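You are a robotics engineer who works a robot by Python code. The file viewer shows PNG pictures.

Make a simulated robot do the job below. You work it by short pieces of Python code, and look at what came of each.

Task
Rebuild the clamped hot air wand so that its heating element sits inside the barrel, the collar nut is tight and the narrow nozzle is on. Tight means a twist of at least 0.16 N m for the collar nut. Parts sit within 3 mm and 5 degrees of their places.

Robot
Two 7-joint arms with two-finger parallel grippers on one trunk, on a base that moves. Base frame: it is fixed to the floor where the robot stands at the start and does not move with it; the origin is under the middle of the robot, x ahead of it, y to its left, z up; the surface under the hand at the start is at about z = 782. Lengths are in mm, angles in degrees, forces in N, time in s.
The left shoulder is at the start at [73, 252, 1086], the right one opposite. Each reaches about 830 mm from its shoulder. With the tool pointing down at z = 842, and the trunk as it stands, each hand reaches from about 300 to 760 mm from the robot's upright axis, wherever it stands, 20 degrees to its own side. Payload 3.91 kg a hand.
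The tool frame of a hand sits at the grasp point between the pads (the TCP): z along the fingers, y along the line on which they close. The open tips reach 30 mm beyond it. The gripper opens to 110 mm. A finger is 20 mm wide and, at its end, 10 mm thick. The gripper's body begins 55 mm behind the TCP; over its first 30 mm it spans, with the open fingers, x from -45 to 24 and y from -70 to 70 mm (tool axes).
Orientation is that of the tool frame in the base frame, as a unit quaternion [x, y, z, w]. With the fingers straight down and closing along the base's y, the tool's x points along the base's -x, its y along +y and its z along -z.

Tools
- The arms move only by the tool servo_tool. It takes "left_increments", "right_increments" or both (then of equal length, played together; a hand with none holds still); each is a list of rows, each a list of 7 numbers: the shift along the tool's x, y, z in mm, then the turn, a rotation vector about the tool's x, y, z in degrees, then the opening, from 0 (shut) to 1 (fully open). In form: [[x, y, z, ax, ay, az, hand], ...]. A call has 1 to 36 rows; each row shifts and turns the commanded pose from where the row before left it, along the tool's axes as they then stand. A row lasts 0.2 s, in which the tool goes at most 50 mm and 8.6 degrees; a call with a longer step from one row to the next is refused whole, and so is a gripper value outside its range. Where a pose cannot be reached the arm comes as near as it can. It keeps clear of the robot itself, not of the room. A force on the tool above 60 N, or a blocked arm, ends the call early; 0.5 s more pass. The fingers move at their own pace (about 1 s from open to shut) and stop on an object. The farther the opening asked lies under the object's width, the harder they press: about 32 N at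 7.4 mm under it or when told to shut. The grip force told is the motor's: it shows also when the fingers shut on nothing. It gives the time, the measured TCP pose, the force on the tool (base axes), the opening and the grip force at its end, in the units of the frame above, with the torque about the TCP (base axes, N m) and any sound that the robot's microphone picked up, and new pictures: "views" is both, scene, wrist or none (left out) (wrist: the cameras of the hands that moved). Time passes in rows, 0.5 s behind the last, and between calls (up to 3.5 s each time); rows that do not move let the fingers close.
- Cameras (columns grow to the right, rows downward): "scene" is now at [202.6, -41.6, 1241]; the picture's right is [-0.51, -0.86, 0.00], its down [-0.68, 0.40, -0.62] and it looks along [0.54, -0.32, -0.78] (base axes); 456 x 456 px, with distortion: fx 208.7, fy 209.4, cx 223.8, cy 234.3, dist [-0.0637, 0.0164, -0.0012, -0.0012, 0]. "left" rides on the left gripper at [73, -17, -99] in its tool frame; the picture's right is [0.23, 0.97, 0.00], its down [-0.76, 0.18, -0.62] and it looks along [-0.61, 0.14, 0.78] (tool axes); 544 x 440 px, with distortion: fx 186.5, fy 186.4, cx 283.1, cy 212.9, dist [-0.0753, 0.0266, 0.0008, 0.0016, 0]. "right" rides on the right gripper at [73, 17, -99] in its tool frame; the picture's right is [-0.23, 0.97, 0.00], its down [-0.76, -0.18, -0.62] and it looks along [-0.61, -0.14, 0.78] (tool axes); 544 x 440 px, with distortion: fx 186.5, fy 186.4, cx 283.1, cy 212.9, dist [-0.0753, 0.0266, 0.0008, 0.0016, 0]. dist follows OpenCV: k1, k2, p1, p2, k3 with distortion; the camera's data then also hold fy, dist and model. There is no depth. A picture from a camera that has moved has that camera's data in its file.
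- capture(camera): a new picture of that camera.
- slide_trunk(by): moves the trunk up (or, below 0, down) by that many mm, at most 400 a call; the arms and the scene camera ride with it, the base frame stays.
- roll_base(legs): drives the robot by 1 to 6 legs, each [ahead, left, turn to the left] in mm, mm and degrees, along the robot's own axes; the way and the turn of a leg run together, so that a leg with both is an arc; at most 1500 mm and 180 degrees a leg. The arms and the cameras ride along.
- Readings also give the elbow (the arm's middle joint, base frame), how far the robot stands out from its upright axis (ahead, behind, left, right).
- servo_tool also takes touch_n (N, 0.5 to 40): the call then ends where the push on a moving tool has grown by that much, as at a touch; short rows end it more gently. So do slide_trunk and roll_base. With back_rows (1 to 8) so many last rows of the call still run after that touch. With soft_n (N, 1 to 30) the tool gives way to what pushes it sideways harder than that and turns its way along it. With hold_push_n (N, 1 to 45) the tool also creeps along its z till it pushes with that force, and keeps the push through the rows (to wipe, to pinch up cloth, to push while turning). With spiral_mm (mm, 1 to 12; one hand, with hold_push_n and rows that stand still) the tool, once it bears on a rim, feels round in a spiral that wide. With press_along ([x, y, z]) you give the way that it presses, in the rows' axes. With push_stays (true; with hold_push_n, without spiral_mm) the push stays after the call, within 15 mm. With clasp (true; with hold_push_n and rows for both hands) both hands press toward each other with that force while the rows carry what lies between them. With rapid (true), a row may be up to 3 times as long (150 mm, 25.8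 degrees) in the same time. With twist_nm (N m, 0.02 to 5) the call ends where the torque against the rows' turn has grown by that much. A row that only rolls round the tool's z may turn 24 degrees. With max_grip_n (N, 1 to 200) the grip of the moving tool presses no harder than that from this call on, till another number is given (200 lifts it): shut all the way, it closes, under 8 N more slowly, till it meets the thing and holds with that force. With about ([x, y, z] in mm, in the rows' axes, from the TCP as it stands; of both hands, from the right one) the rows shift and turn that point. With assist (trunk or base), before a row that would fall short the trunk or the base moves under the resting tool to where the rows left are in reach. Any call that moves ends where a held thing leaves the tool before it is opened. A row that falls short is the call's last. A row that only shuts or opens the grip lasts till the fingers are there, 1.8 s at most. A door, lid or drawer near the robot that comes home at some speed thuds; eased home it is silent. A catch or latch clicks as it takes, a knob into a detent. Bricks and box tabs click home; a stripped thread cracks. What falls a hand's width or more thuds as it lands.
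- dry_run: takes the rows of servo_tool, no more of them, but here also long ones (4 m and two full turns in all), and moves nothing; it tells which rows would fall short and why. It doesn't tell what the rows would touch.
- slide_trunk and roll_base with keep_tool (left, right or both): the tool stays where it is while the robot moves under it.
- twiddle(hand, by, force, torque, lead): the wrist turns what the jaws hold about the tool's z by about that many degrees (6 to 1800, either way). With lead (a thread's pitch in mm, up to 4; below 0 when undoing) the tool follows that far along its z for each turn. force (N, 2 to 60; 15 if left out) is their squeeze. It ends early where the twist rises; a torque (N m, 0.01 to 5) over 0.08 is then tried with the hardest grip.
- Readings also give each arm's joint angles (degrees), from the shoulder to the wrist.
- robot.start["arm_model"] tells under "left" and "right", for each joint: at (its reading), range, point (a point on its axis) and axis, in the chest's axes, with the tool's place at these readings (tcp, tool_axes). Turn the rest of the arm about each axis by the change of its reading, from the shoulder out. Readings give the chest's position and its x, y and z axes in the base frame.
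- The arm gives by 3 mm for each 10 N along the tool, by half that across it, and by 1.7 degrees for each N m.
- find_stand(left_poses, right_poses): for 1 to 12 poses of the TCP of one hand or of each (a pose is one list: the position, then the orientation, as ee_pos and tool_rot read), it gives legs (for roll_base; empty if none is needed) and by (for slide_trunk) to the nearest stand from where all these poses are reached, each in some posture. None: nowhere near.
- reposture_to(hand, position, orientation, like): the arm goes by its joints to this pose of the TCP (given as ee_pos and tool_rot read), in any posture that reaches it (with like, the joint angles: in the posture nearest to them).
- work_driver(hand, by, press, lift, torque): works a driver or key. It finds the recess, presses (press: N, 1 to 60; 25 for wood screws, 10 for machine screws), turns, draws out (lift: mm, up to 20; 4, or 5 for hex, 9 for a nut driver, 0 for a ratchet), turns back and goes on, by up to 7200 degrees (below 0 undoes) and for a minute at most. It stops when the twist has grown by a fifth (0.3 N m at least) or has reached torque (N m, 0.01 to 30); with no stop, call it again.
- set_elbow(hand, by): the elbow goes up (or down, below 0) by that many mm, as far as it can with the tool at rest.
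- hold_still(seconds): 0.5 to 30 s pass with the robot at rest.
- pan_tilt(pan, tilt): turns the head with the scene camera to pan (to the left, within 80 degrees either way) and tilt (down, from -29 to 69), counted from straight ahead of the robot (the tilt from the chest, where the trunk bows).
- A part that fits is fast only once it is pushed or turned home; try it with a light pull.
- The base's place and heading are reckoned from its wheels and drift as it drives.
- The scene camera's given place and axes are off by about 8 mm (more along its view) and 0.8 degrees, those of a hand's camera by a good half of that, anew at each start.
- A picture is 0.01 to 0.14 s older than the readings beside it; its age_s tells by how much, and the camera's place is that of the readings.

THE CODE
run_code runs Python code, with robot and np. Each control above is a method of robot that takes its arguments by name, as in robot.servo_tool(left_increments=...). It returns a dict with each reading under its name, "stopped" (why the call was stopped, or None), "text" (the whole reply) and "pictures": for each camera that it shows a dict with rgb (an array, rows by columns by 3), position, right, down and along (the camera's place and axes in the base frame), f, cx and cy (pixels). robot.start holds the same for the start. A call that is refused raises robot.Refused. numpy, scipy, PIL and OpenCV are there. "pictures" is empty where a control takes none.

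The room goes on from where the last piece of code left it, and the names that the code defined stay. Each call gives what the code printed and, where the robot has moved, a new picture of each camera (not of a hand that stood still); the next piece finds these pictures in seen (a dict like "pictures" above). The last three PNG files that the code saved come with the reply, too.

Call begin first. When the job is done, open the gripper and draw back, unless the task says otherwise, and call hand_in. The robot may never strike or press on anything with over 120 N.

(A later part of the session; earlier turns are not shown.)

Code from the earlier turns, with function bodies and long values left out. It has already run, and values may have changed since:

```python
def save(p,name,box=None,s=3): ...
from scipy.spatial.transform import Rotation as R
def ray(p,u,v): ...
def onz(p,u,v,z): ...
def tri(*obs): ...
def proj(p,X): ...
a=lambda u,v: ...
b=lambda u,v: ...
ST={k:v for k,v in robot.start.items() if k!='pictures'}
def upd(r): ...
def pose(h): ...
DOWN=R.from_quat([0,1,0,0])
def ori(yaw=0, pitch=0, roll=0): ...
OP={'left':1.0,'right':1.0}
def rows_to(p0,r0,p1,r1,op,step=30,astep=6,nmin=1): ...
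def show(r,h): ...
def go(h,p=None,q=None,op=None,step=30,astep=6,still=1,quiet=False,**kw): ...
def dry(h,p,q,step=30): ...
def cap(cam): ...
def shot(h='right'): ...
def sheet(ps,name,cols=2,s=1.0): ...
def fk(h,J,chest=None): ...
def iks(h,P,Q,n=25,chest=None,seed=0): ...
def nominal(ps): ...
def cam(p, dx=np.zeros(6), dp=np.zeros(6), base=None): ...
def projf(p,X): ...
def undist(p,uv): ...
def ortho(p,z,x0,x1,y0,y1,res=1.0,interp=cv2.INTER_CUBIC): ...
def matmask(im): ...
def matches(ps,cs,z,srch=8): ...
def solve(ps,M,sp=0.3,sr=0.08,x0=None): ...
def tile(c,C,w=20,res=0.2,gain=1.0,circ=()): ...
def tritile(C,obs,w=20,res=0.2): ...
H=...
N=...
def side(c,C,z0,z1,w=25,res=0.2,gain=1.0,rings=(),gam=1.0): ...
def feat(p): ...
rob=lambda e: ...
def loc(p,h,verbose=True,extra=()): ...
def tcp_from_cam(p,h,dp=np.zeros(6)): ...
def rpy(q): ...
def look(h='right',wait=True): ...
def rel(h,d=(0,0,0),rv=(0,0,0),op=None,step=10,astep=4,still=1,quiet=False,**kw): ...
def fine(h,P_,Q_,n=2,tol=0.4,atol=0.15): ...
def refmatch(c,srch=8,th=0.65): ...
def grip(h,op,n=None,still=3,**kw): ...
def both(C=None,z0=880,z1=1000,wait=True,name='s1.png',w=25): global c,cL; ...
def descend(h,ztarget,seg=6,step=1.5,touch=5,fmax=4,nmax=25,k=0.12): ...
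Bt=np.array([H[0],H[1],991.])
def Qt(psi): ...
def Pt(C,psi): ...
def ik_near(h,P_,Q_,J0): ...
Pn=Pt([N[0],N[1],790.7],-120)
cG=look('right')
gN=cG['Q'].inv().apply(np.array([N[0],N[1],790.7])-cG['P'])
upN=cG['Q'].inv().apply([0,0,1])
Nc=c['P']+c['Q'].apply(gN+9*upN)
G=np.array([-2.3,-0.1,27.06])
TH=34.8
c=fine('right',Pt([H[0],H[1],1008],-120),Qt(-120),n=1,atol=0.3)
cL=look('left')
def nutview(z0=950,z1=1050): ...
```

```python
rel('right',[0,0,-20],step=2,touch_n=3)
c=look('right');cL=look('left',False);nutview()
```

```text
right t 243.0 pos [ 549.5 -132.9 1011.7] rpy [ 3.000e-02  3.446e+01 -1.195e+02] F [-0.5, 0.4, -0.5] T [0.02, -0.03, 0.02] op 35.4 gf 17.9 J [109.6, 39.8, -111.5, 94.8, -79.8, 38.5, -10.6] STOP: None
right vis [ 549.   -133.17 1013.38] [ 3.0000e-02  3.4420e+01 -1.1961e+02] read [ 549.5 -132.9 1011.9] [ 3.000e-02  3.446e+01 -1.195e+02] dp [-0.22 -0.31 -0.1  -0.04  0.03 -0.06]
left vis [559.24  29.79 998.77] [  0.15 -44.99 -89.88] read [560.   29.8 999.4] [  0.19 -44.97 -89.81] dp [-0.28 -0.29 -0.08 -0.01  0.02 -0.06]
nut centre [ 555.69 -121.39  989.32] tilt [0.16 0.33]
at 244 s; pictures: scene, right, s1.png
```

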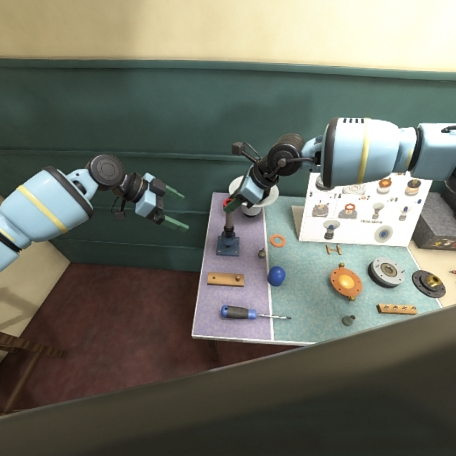

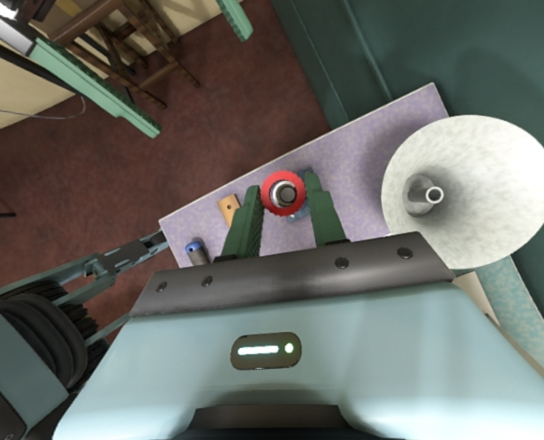

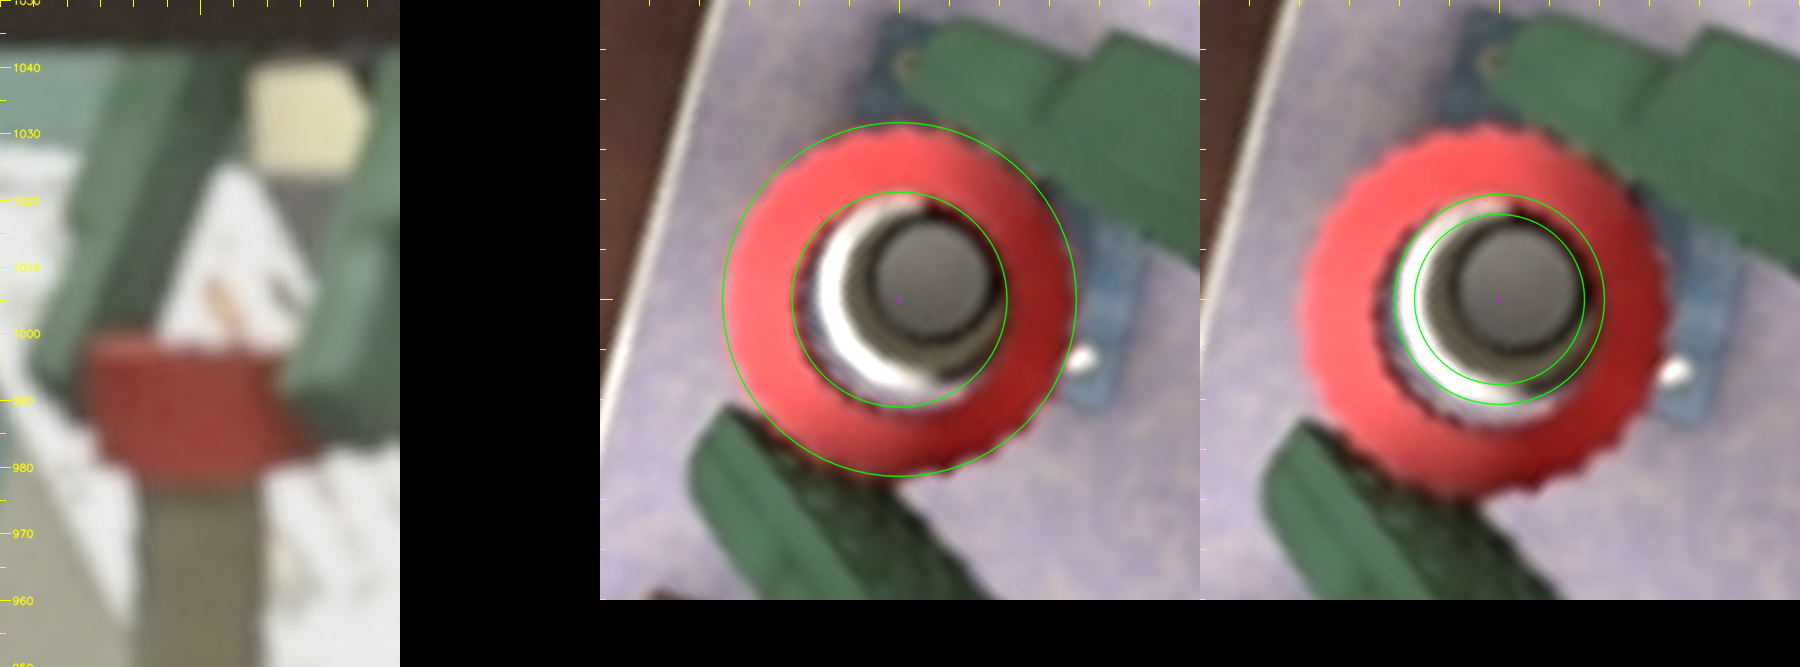

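```python
rel('right',[0.6,-0.6,0],quiet=True)
z=pose('right')[0][2]
descend('right',z-14,seg=4,step=0.8,touch=3,fmax=2.5,nmax=4)
c=look('right');cL=look('left',False);nutview(930,1030)
```

```text
[548.6, -133.8, 1008.3] [-0.1  0.8  1. ] [0.01, -0.03, 0.0]
[549.9, -132.7, 1004.2] [-0.1  0.8  1.2] [-0.01, -0.02, 0.03]
[548.4, -132.6, 1000.4] [-0.1 -0.1  0.8] [-0.01, -0.01, 0.01]
[548.6, -133.3, 999.8] [-0.6  0.7 -0.4] [0.0, 0.0, 0.0]
right vis [ 549.49 -134.37  998.56] [ 4.0000e-02  3.4400e+01 -1.1958e+02] read [ 548.6 -133.3  999.9] [ 3.000e-02  3.446e+01 -1.195e+02] dp [ 0.17 -0.25  0.18 -0.04 -0.04 -0.03]
left vis [559.24  29.84 998.76] [  0.16 -45.01 -89.9 ] read [560.   29.8 999.5] [  0.19 -44.97 -89.81] dp [-0.26 -0.23 -0.13 -0.03  0.02 -0.07]
nut centre [ 555.76 -122.35  975.34] tilt [0.16 0.35]
at 251 s; pictures: scene, right, s1.png
```

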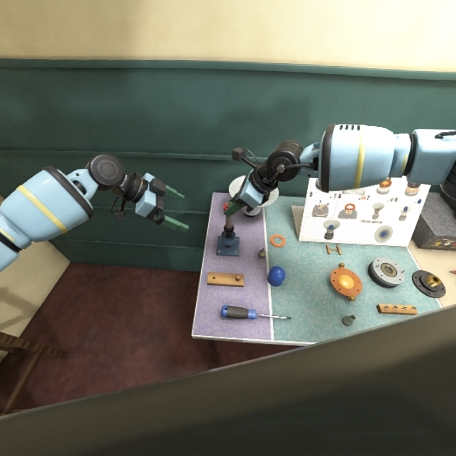

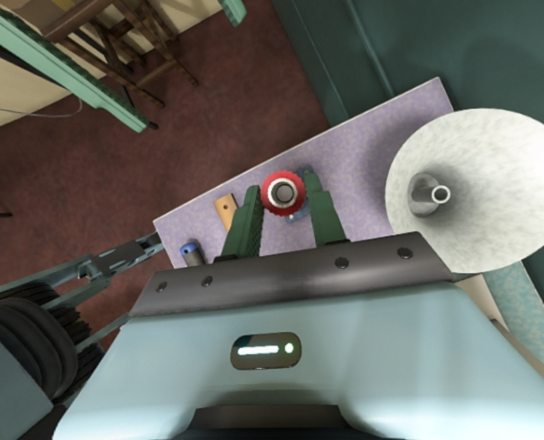

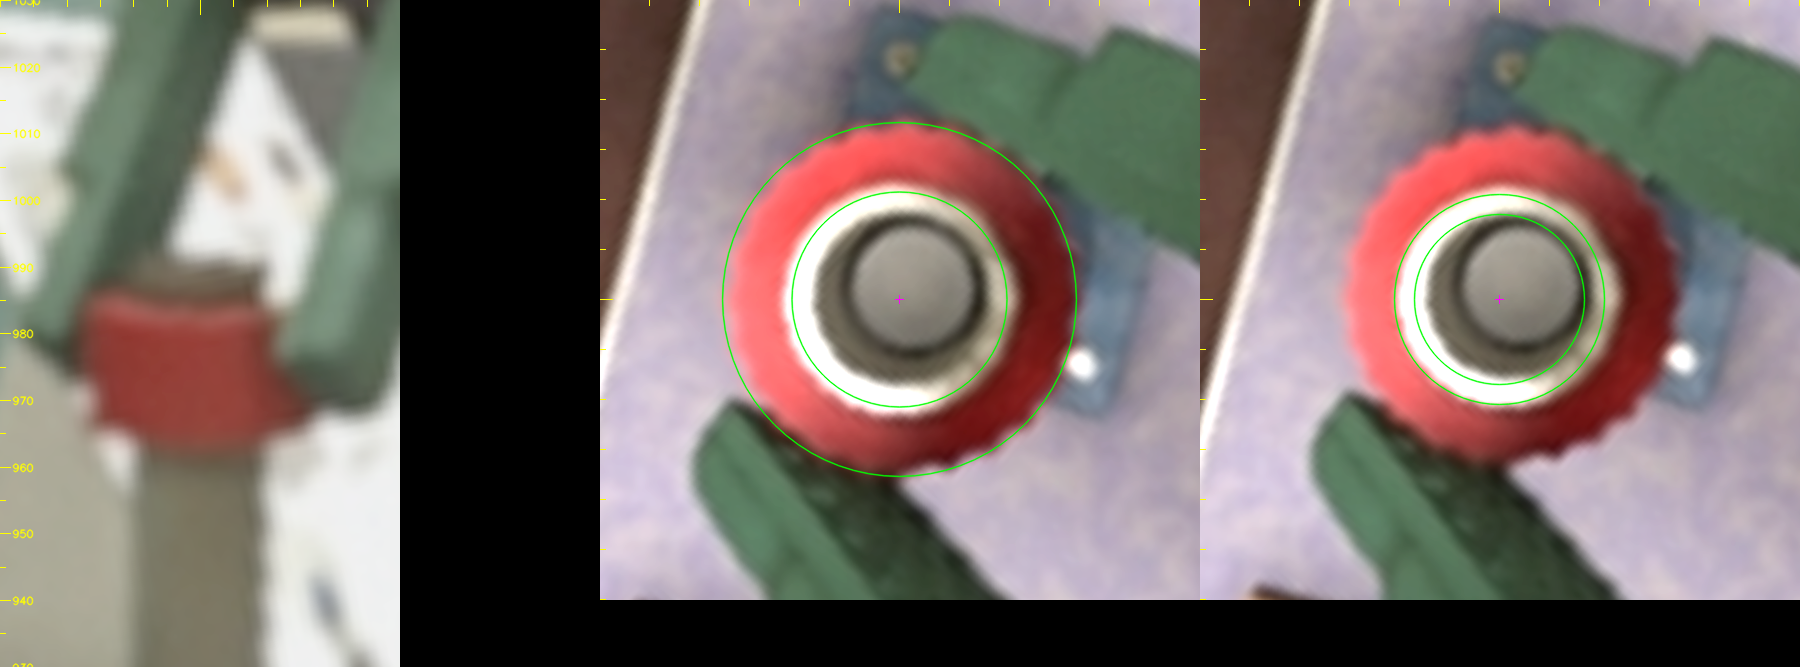

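```python
go('left',[565,35,915],ori(-90,-45),step=20)
descend('right',942,seg=10,step=2,touch=4,fmax=3,nmax=8)
c=look('right');cL=look('left',False);nutview(875,975)
```

```text
left t 252.6 pos [563.9  35.4 917. ] rpy [ -0.44 -44.79 -89.99] F [0.2, 0.5, 0.1] T [0.0, 0.0, 0.01] op 110.2 gf 0.0 J [76.3, 20.7, -74.7, 62.5, 105.6, -58.1, -64.4] STOP: None
[549.1, -132.3, 988.5] [ 0.6 -0.1  0.3] [0.03, -0.01, 0.0]
[549.0, -132.9, 979.6] [ 0.5 -0.8 -0.8] [0.01, 0.01, -0.03]
[547.7, -133.1, 970.7] [ 0.1 -0.1 -0.5] [0.0, -0.05, 0.04]
[548.1, -133.0, 958.8] [ 0.   0.7 -0.7] [-0.01, -0.02, -0.01]
[548.9, -132.5, 949.6] [ 0.   1.  -0.8] [-0.03, 0.01, 0.02]
[547.6, -132.3, 941.9] [ 0.4 -0.1  0. ] [0.02, 0.03, -0.02]
right vis [ 548.98 -133.92  940.65] [   0.13   34.55 -119.57] read [ 547.6 -132.3  942.1] [ 3.000e-02  3.446e+01 -1.195e+02] dp [ 0.47  0.89  0.2   0.13 -0.08  0.04]
left vis [563.14  35.24 914.78] [ -0.49 -44.93 -89.97] read [564.   35.6 916.6] [ -0.59 -44.9  -89.84] dp [ 0.12  0.6   0.47 -0.04 -0.   -0.06]
nut centre [ 555.15 -121.71  917.49] tilt [0.06 0.28]
at 264 s; pictures: scene, right, left, s1.png
```

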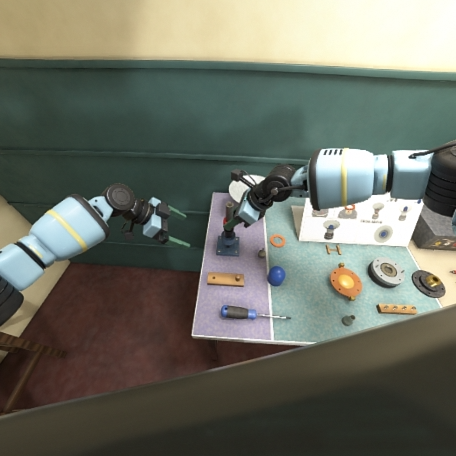

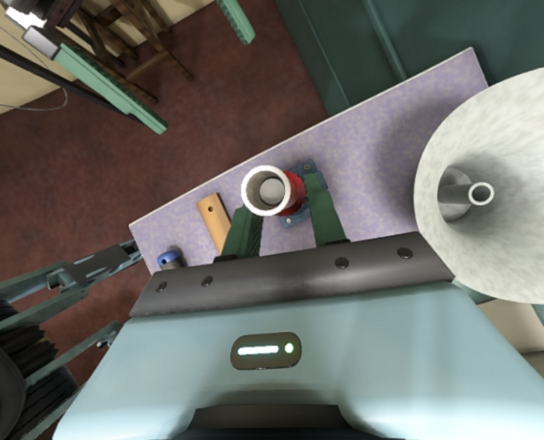

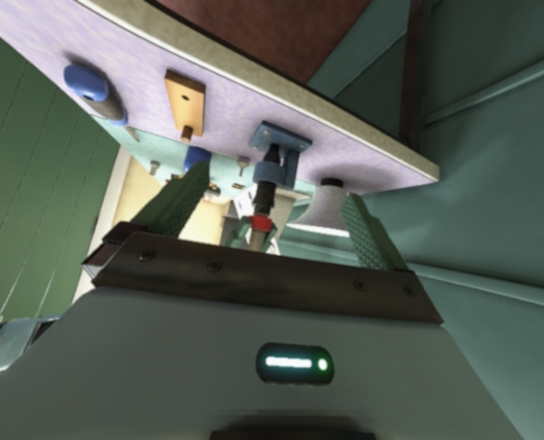

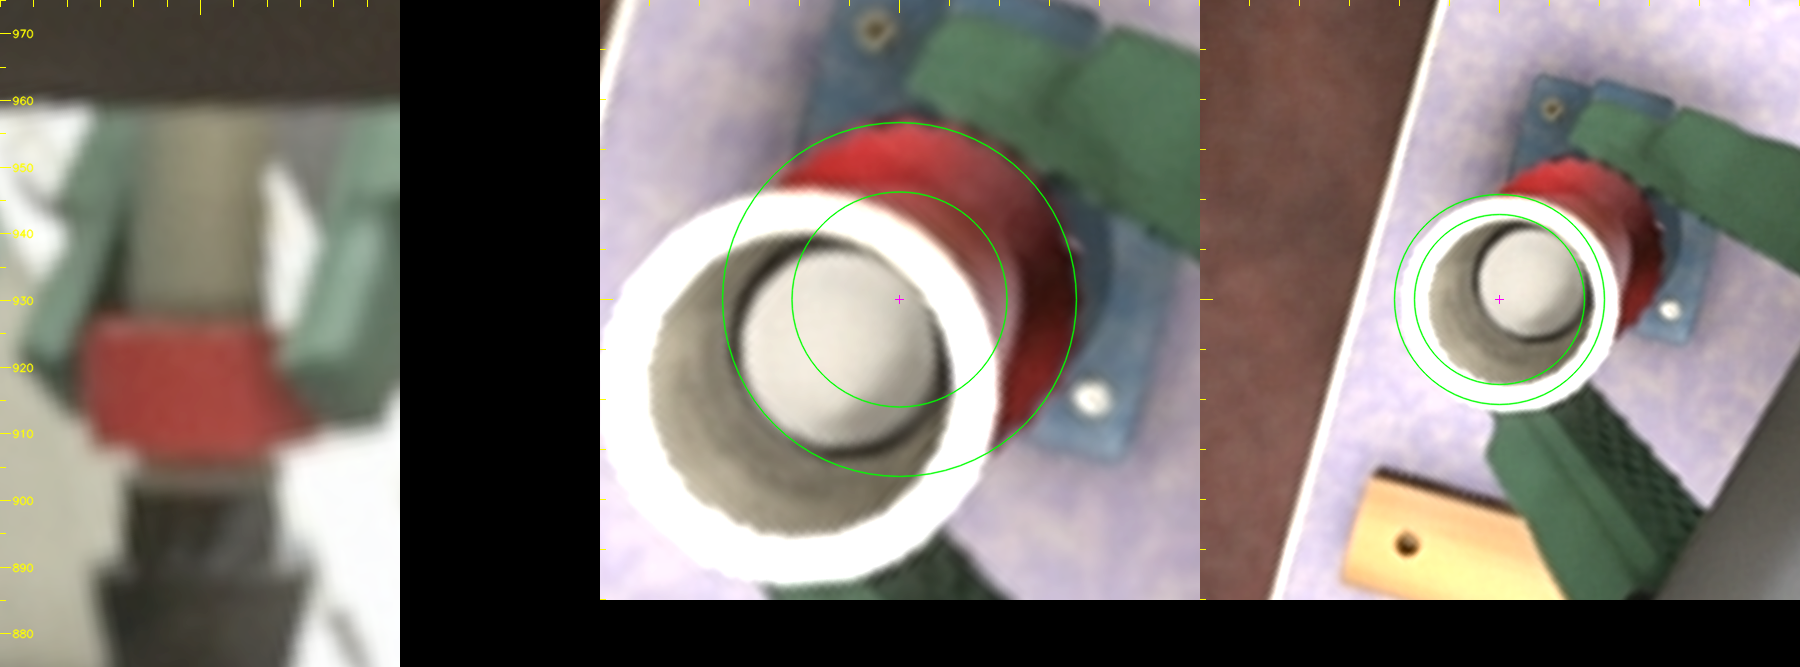

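```python
rel('right',[0.6,-0.4,0],quiet=True)
r=rel('right',[0,0,-18],step=0.7,touch_n=3,still=0)
upd(robot.hold_still(seconds=0.6));print(ST['right_contact_force'],ST['right_wrist_torque'])
c=look('right');cL=look('left',False);nutview(875,975)
```

```text
right t 268.7 pos [ 548.6 -133.6  930.9] rpy [   0.18   34.39 -119.35] F [-2.1, 0.8, 0.1] T [0.02, -0.04, 0.04] op 35.4 gf 18.4 J [100.9, 37.0, -113.8, 89.5, -83.5, 31.1, -13.0] STOP: stopped in row 19 (right hand): the force on the tool changed by as much as was asked; the commanded pose now lies on the row's line, as far along as the tool got
[-1.4, 2.4, 0.1] [-0.03, -0.05, 0.02]
right vis [ 549.91 -134.37  930.25] [ 4.0000e-02  3.4530e+01 -1.1944e+02] read [ 548.6 -133.6  930.9] [   0.15   34.57 -119.3 ] dp [-0.54  0.35  0.07  0.06  0.06 -0.03]
left vis [563.    35.22 914.82] [ -0.44 -44.94 -89.98] read [563.8  35.8 916.7] [ -0.59 -44.9  -89.84] dp [ 0.11  0.36  0.39 -0.03 -0.03 -0.03]
nut centre [ 556.06 -122.39  906.85] tilt [0.07 0.26]
at 270 s; pictures: scene, right, s1.png
```

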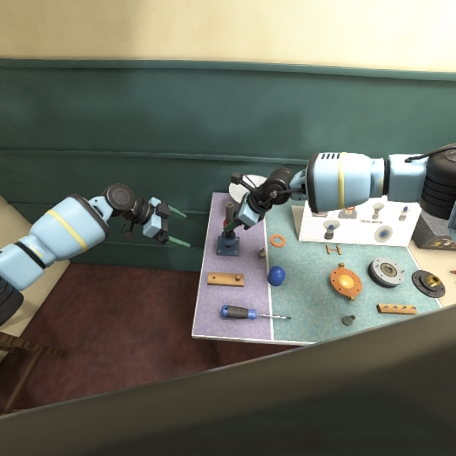

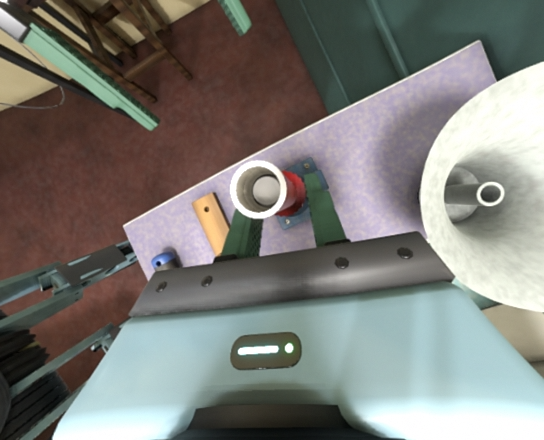

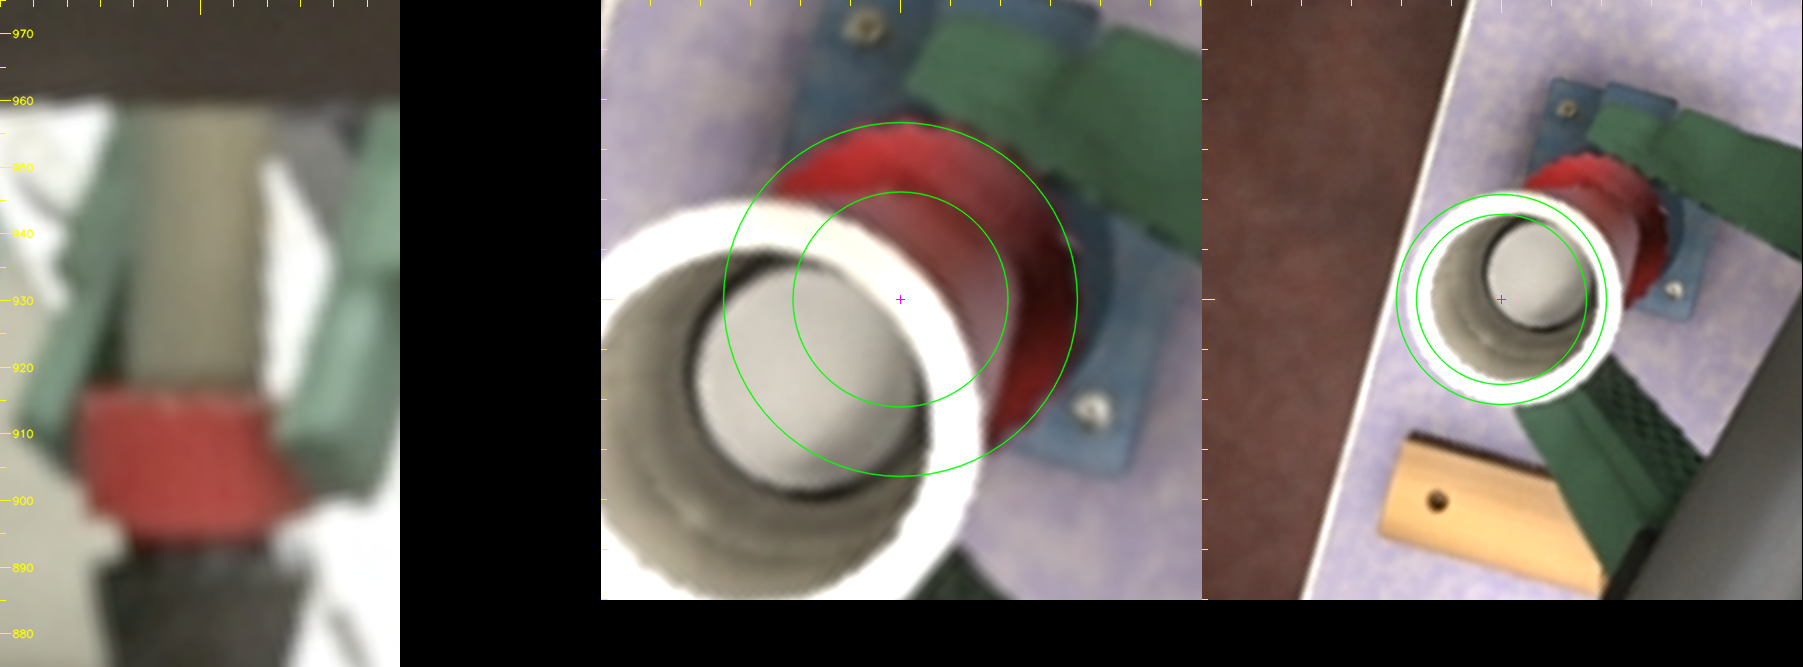

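```python
def state(r=None):
    r=ST;P_,Q_=pose('right');Nc=P_+Q_.apply(G);F=np.array(r['right_contact_force']);T=np.array(r['right_wrist_torque'])+np.cross(P_-Nc,F)/1000
    e=(Q_*DOWN.inv()).as_euler('xyz',degrees=True);psi=(e[2]+340)%360-340
    tl=np.degrees(Q_.apply([np.sin(np.radians(TH)),0,-np.cos(np.radians(TH))])[:2])
    print('  t %.0f psi %.1f'%(r['clock'],psi),'N',Nc.round(1),'tilt',tl.round(2),'F',F,'Tn',T.round(3),'op',r['right_opening'],'gf',r['right_gripper_force'],'J6 %.0f'%r['right_joint angles'][5],r.get('stopped') or '', [l for l in r['text'].split('\n') if 'sound' in l or 'heard' in l or 'short' in l])
    return Nc,psi,F,T
UP=lambda:np.array([np.sin(np.radians(TH)),0,-np.cos(np.radians(TH))])
def turn(dpsi,dz=0,lat=(0,0),rate=4,still=3,tilt=(0,0),**kw):
    P_,Q_=pose('right');n=max(1,int(np.ceil(abs(dpsi)/rate)));rows=[];q=Q_
    for i in range(n):
        w=np.array([tilt[0],tilt[1],dpsi])/n
        rows.append([float(v) for v in list(q.inv().apply(np.array([lat[0],lat[1],dz])/n))+list(q.inv().apply(w))+[OP['right']]])
        q=R.from_rotvec(np.radians(w))*q
    rows+=[[0,0,0,0,0,0,OP['right']]]*still
    r=upd(robot.servo_tool(right_increments=rows,about=[float(v) for v in G],**kw))
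    return state()
turn(0,-1.5,(-0.2,0.3))
turn(25,0,rate=3,twist_nm=0.12)
turn(-20,-0.2,rate=3,twist_nm=0.12)
turn(-20,-0.2,rate=3,twist_nm=0.12)
print(ST['text'])
```

```text
t 271 psi -119.4 N [ 555.3 -121.9  907.3] tilt [-0.15  0.38] F [-1.2 -0.5  4.8] Tn [-0.044 -0.016  0.039] op 35.4 gf 18.0 J6 31  []
  t 272 psi -116.1 N [ 556.  -120.2  907.2] tilt [ 0.25 -0.29] F [0.3 2.5 0.9] Tn [-0.16  -0.068 -0.051] op 35.4 gf 17.9 J6 33 stopped in row 3 (right hand): the torque grew by the amount asked; the commanded pose is now the measured one []
  t 274 psi -135.9 N [ 555.9 -119.5  907.4] tilt [ 0.06 -0.51] F [0.9 2.9 0.1] Tn [-0.039  0.032  0.021] op 35.3 gf 17.8 J6 30  []
  t 276 psi -155.9 N [ 556.1 -121.   906.7] tilt [-0.21 -0.53] F [ 0.1  2.4 -0.4] Tn [-0.014 -0.013  0.021] op 35.3 gf 18.1 J6 45  []
clock: 275.9
left_ee_pos: [562.4, 35.0, 916.4]
left_tool_rot: [0.654, 0.653, -0.273, 0.267]
left_contact_force: [0.2, -0.2, 0.2]
left_mean force: [-0.33, 0.25, 0.06]
left_wrist_torque: [0.01, -0.03, 0.07]
left_opening: 110.2
left_gripper_force: 0.2
left_joint angles: [76.1, 20.6, -74.7, 62.2, 105.7, -58.1, -64.6]
left_elbow: [313.2, 341.9, 1099.6]
right_ee_pos: [543.7, -126.9, 930.1]
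right_tool_rot: [0.932, 0.2, 0.295, -0.067]
right_contact_force: [0.1, 2.4, -0.4]
right_mean force: [0.41, 2.52, -1.02]
right_wrist_torque: [0.04, -0.01, 0.05]
right_opening: 35.3
right_gripper_force: 18.1
right_joint angles: [99.2, 35.3, -111.8, 100.6, -131.5, 44.9, 62.9]
right_elbow: [308.1, -421.5, 1208.6]
right joints allow a turn about the tool's z of: [170.0, -270.0]
trunk travel left (down, up): [-491.0, 23.0]
robot x, y, heading: [1.6, 0.6, 0.2]
stands out: [634.0, 280.0, 419.0, 496.0]
chest position: [4.0, 0.2, 1242.0]
chest axes: [[0.975, -0.0001, -0.2223], [0.0, 1.0, -0.0002], [0.2223, 0.0002, 0.975]]
head pan, tilt: [-11.9, 50.0]
at 276 s; pictures: scene, right
```

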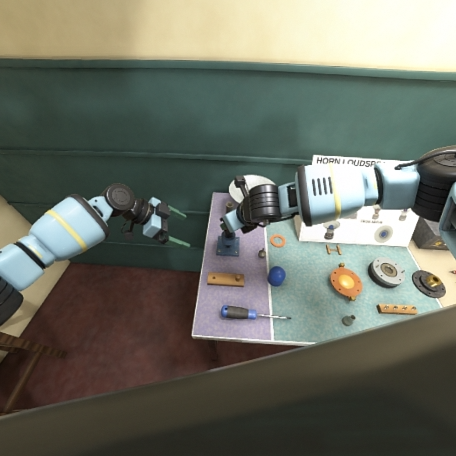

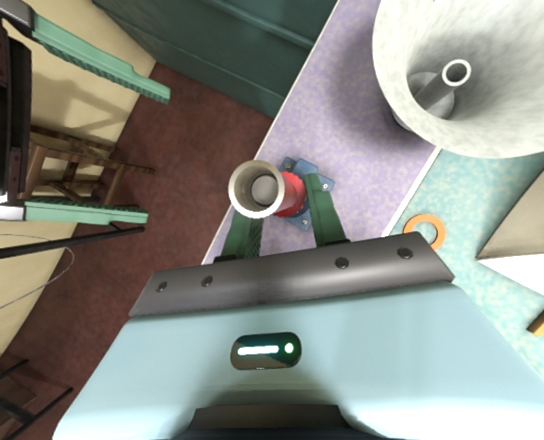

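```python
def state(r=None):
    r=ST;P_,Q_=pose('right');Nc=P_+Q_.apply(G);F=np.array(r['right_mean force'] if 'right_mean force' in r['text'] else r['right_contact_force']);T=np.array(r['right_wrist_torque'])+np.cross(P_-Nc,F)/1000
    e=(Q_*DOWN.inv()).as_euler('xyz',degrees=True);psi=(e[2]+340)%360-340
    tl=np.degrees(Q_.apply(UP())[:2])
    known=('clock','left_','right_','left j','right j','trunk','robot x','stands','chest','head')
    print('  t %.0f psi %.1f'%(r['clock'],psi),'N',Nc.round(1),'tilt',tl.round(2),'F',F.round(1),'Tn',T.round(3),'op',r['right_opening'],'gf',r['right_gripper_force'],'J6 %.0f'%r['right_joint angles'][5], [l for l in r['text'].split('\n') if not l.startswith(known)])
    return Nc,psi,F,T
turn(0,-1.5,(0,0.3))
turn(-22,-0.2,rate=3,twist_nm=0.15)
turn(-22,-0.2,rate=3,twist_nm=0.15)
c=look('right');cL=look('left',False);nutview(875,975)
```

```text
t 277 psi -155.9 N [ 556.1 -121.   906.7] tilt [-0.21 -0.53] F [-0.2  0.8  2.5] Tn [-0.043  0.057 -0.021] op 35.3 gf 18.0 J6 45 []
  t 279 psi -178.1 N [ 557.  -121.3  906.5] tilt [-0.72 -0.31] F [2.  0.6 4.5] Tn [-0.047  0.098  0.024] op 35.3 gf 17.8 J6 63 []
  t 281 psi -200.3 N [ 557.  -121.7  907.1] tilt [-0.8  0.1] F [ 1.3 -2.2  4.8] Tn [0.074 0.044 0.033] op 35.3 gf 18.1 J6 79 []
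right vis [ 543.42 -118.6   930.07] [ -0.52  35.59 159.55] read [ 543.9 -117.1  930.4] [ -0.22  35.59 159.72] dp [-0.11  0.57 -0.37  0.05 -0.1  -0.03]
left vis [563.    34.89 914.8 ] [ -0.44 -44.92 -90.01] read [562.1  34.6 916.4] [ -0.59 -44.9  -89.84] dp [ 0.17  0.44  0.41 -0.04 -0.03 -0.06]
nut centre [ 556.68 -122.7   906.83] tilt [-0.86 -0.06]
at 282 s; pictures: scene, right, s1.png
```

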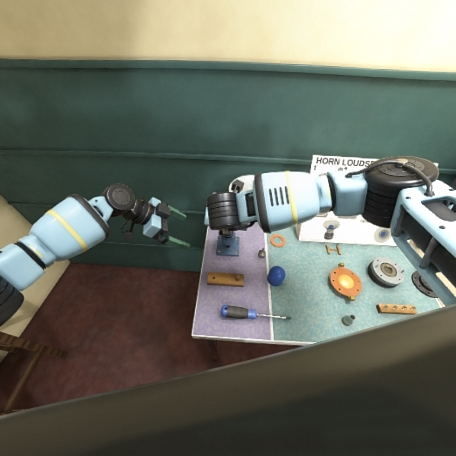

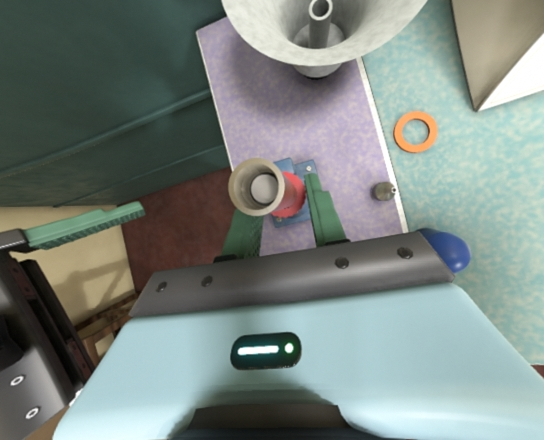

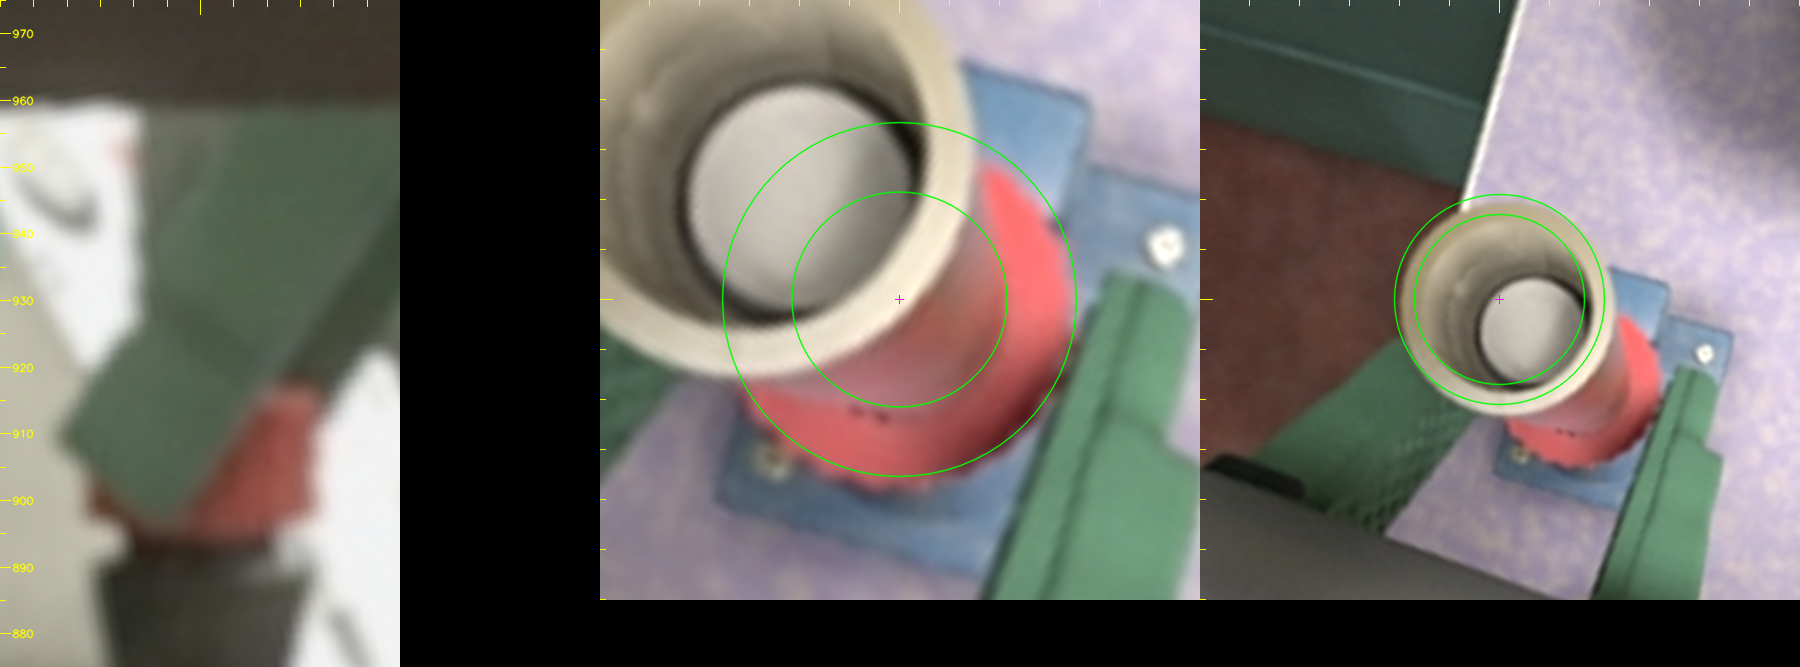

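```python
def nutz(cL,plot=False):
    im=side(cL,H,880,930,25,.1).astype(float)
    col=im[:,170:330].mean(1);red=col[:,0]-col[:,1];zs=930-np.arange(len(red))*.1
    m=red>0.5*(red.max()+np.median(red[red<20]))
    return zs[m].max().round(2),zs[m].min().round(2)
def back(psi1,zn,op=0.44):
    grip('right',op,still=0)
    P_,Q_=pose('right');Nc=P_+Q_.apply(G);psi=((Q_*DOWN.inv()).as_euler('xyz',degrees=True)[2]+340)%360-340
    turn(psi1-psi,0,rate=7,still=1)
    return fine('right',Pt([H[0],H[1],zn],psi1),Qt(psi1),n=1,tol=0.5,atol=0.3)
turn(0,1.2)
c=back(-90,906.7)
cL=look('left',False);print(nutz(cL));nutview(875,975)
```

```text
t 283 psi -200.3 N [ 557.  -121.8  907.1] tilt [-0.93  0.02] F [ 1.9 -2.   0.5] Tn [ 0.079 -0.069 -0.062] op 35.3 gf 18.1 J6 79 []
right t 283.5 pos [ 542.6 -116.3  930.9] rpy [ -0.33  35.02 160.22] F [0.6, -0.5, -1.4] T [0.0, -0.01, 0.02] op 48.3 gf 0.2 J [93.8, 22.8, -104.8, 95.0, -136.0, 78.3, 103.8] STOP: None
  t 287 psi -90.4 N [ 555.6 -121.2  906.3] tilt [ 0.3  -0.17] F [ 0.2  0.8 -0.4] Tn [ 0.007 -0.005  0.023] op 48.3 gf 0.0 J6 54 []
right vis [ 557.05 -135.43  930.4 ] [ -0.53  34.94 -90.51] read [ 555.4 -134.5  929.7] [ -0.47  34.9  -90.4 ] dp [-0.1   0.18  0.02  0.03  0.02 -0.01]
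right vis [ 556.94 -135.72  930.56] [-7.000e-02  3.462e+01 -9.023e+01] read [ 555.6 -135.9  930.6] [  0.13  34.72 -90.13] dp [-0.71 -0.82 -0.33 -0.11  0.11 -0.03]
left vis [562.85  35.05 914.34] [ -0.46 -44.93 -89.98] read [562.9  34.1 915.4] [ -0.48 -44.82 -89.89] dp [ 0.09  0.6   0.43 -0.04 -0.02 -0.04]
(np.float64(915.0), np.float64(894.6))
nut centre [ 556.48 -122.28  907.  ] tilt [0.01 0.15]
at 289 s; pictures: scene, right, s1.png
```

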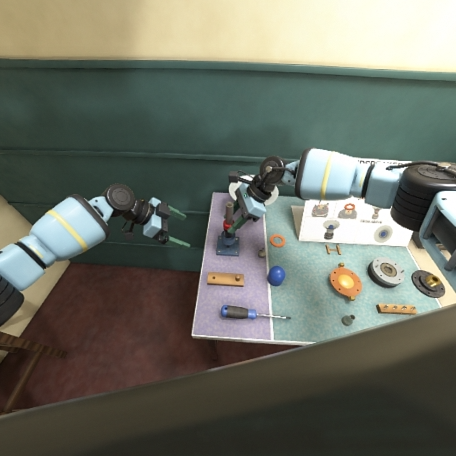

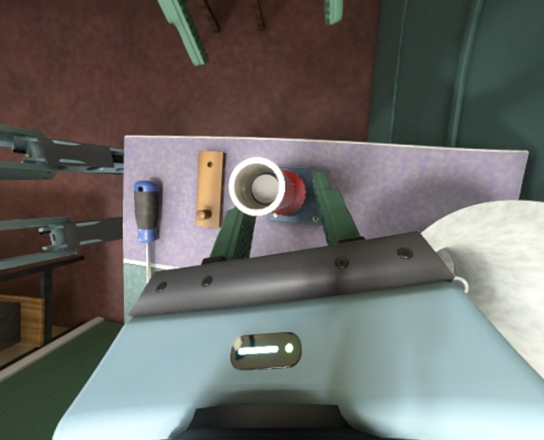

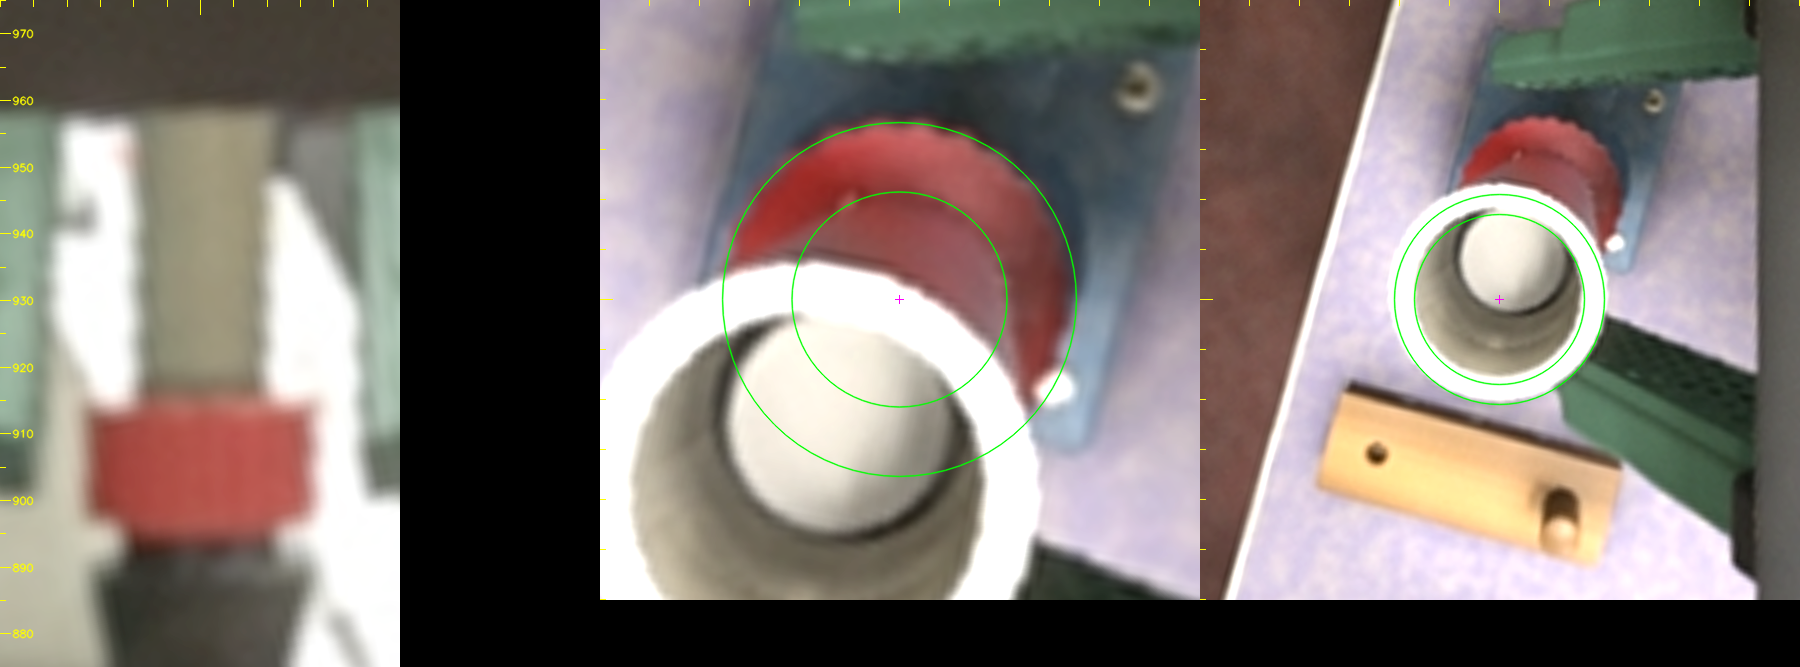

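```python
TOT=[85.]
def stroke(zn,n=12,push=1.5,dz=0.5,tw=0.13,psi1=-200):
    grip('right',0.0,n,still=1)
    Nc,psi0,F,T=turn(0,-push,still=3)
    lat=np.clip(F[:2]*0.12,-.6,.6)
    Nc,psi,F,T=turn(-55,-dz/2,lat,rate=4,twist_nm=tw)
    st=ST['stopped']
    if not st:
        lat=np.clip(F[:2]*0.12,-.6,.6)
        Nc,psi,F,T=turn(-55,-dz/2,lat,rate=4,twist_nm=tw);st=ST['stopped']
    TOT.append(psi0-psi)
    return st
ZN=906.7
for k in range(3):
    st=stroke(ZN)
    if st: break
    c=back(-90,ZN);cL=look('left',False);a_,b_=nutz(cL);print('TOTAL',sum(TOT),'nut z',a_,b_)
    ZN=(a_+b_)/2+1.7
c=look('right');cL=look('left',False);nutview(875,975)
```

```text
right t 290.5 pos [ 555.5 -135.2  930.1] rpy [-4.000e-02  3.480e+01 -8.984e+01] F [0.1, 0.7, -1.0] T [0.0, 0.01, -0.02] op 35.2 gf 10.0 J [92.5, 32.8, -100.5, 71.3, -59.9, 53.3, -66.3] STOP: None
  t 292 psi -89.5 N [ 555.4 -121.6  906.4] tilt [-0.12 -0.1 ] F [-0.9 -0.5  3.6] Tn [ 0.014 -0.041 -0.022] op 35.2 gf 9.6 J6 53 []
  t 295 psi -144.6 N [ 554.5 -121.5  905.7] tilt [-0.47  0.46] F [ 0.5 -0.1  2.4] Tn [ 0.054  0.069 -0.045] op 35.6 gf 9.7 J6 36 []
  t 299 psi -199.6 N [ 556.  -120.3  905. ] tilt [0.26 0.47] F [-0.6 -0.   0. ] Tn [ 0.001 -0.003  0.003] op 35.2 gf 10.1 J6 78 []
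right t 299.4 pos [ 543.4 -115.6  928.7] rpy [  0.64  34.72 160.41] F [-1.1, 0.3, -0.2] T [0.02, -0.01, 0.02] op 48.5 gf 0.0 J [95.8, 21.9, -107.5, 94.7, -134.1, 77.5, 105.1] STOP: None
  t 303 psi -89.9 N [ 555.4 -120.8  903.6] tilt [-0.36 -0.02] F [-0.4  0.1  0.6] Tn [0.02  0.021 0.005] op 48.5 gf 0.1 J6 52 []
right vis [ 556.62 -135.37  928.31] [  0.41  34.67 -89.97] read [ 555.4 -134.2  927.1] [  0.44  34.82 -89.95] dp [ 0.32 -0.08 -0.17 -0.02 -0.06 -0.01]
right vis [ 556.15 -136.33  930.12] [  0.33  34.65 -89.97] read [ 555.7 -135.7  929.7] [  0.44  34.82 -89.95] dp [-0.21  0.11 -0.07  0.02  0.05 -0.04]
left vis [562.81  34.86 914.24] [ -0.47 -44.93 -89.95] read [563.6  36.4 914.9] [ -0.38 -44.9  -89.93] dp [ 0.01  0.29  0.34 -0.04 -0.02 -0.02]
TOTAL 195.0645940630705 nut z 914.3 894.1
right t 306.7 pos [ 555.9 -135.8  929.7] rpy [  0.41  34.8  -90.04] F [0.7, 0.8, 0.4] T [0.0, 0.01, -0.01] op 34.6 gf 9.3 J [93.2, 33.0, -101.8, 71.9, -59.4, 52.1, -65.9] STOP: None
  t 308 psi -90.1 N [ 556.1 -122.2  906.2] tilt [-0.39 -0.1 ] F [ 0.  -0.5  1.8] Tn [-0.023  0.031 -0.01 ] op 34.6 gf 9.3 J6 52 []
  t 312 psi -144.7 N [ 554.6 -121.4  906.1] tilt [-0.23  0.42] F [ 0.4 -0.2 -0.1] Tn [-0.045 -0.002  0.025] op 34.6 gf 9.5 J6 36 []
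  t 316 psi -199.6 N [ 554.2 -121.4  905.9] tilt [0.28 0.57] F [ 1.2  3.1 -0.1] Tn [-0.054  0.047  0.015] op 34.7 gf 9.4 J6 78 []
right t 316.6 pos [ 541.4 -118.3  929.7] rpy [  0.73  34.73 160.32] F [-0.3, 0.6, -1.1] T [0.01, 0.02, 0.01] op 48.8 gf 0.1 J [95.2, 22.2, -106.5, 94.8, -134.4, 78.2, 104.5] STOP: None
  t 320 psi -89.9 N [ 554.9 -122.3  905. ] tilt [-0.59 -0.25] F [ 0.1 -0.2 -0.5] Tn [ 0.012  0.002 -0.009] op 48.8 gf 0.0 J6 52 []
right vis [ 555.3  -136.46  929.08] [  0.75  34.93 -90.04] read [ 554.5 -136.2  928.5] [  0.85  35.05 -89.99] dp [-0.17 -0.69 -0.   -0.09  0.04 -0.  ]
right vis [ 556.72 -135.87  929.08] [ 6.000e-02  3.458e+01 -8.989e+01] read [ 556.3 -135.3  928.4] [-6.000e-02  3.462e+01 -8.994e+01] dp [ 0.12 -0.2   0.22 -0.02  0.01 -0.05]
left vis [562.86  35.09 914.35] [ -0.46 -44.94 -89.98] read [562.8  35.2 914.6] [ -0.49 -44.97 -89.89] dp [ 0.11  0.54  0.43 -0.04 -0.03 -0.04]
TOTAL 304.5117420196041 nut z 913.9 893.7
right t 323.5 pos [ 555.9 -135.2  928.8] rpy [ -0.22  34.64 -89.9 ] F [-3.4, 0.3, 0.4] T [-0.03, -0.01, 0.02] op 35.6 gf 9.2 J [92.7, 32.5, -101.0, 71.0, -59.6, 53.3, -66.3] STOP: None
  t 325 psi -90.0 N [ 554.8 -120.8  905.4] tilt [0.   0.08] F [-1.6 -0.1  2.4] Tn [-0.061 -0.037 -0.011] op 35.6 gf 9.7 J6 53 []
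  t 328 psi -144.9 N [ 555.4 -120.9  905.9] tilt [ 0.15 -0.04] F [-2.1  0.   2.1] Tn [ 0.003 -0.016  0.023] op 35.6 gf 10.0 J6 35 []
  t 332 psi -199.9 N [ 556.2 -120.5  905.1] tilt [-0.06 -0.07] F [1.1 2.7 0.1] Tn [-0.062  0.017  0.021] op 35.6 gf 9.3 J6 78 []
right t 332.5 pos [ 542.1 -117.2  928.1] rpy [-1.0000e-01  3.4830e+01  1.6006e+02] F [0.1, -0.3, 0.0] T [0.01, 0.01, 0.01] op 48.7 gf 0.1 J [94.9, 22.5, -106.5, 94.9, -134.9, 77.5, 104.8] STOP: None
  t 336 psi -90.2 N [ 553.7 -122.4  904.9] tilt [0.2  0.08] F [ 0.3 -0.5 -1. ] Tn [ 0.025 -0.023  0.024] op 48.7 gf 0.1 J6 53 []
right vis [ 556.48 -135.19  928.88] [ -0.29  34.58 -90.46] read [ 554.1 -136.1  928.4] [ -0.31  34.72 -90.44] dp [-0.37 -0.23 -0.37 -0.03  0.06 -0.  ]
left vis [562.82  34.97 914.37] [ -0.45 -44.94 -89.99] read [562.7  35.2 914.6] [ -0.49 -44.97 -89.89] dp [ 0.07  0.42  0.45 -0.05 -0.04 -0.05]
TOTAL 414.4555422366597 nut z 913.4 893.2
right vis [ 556.59 -135.28  929.03] [ -0.29  34.58 -90.48] read [ 554.1 -136.1  928.5] [ -0.31  34.72 -90.44] dp [-0.37 -0.24 -0.32 -0.03  0.06  0.  ]
left vis [562.74  34.98 914.36] [ -0.46 -44.92 -89.99] read [562.7  35.2 914.6] [ -0.49 -44.97 -89.89] dp [ 0.    0.53  0.48 -0.03 -0.03 -0.05]
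nut centre [ 555.71 -122.04  905.29] tilt [0.24 0.18]
at 337 s; pictures: scene, s1.png
```

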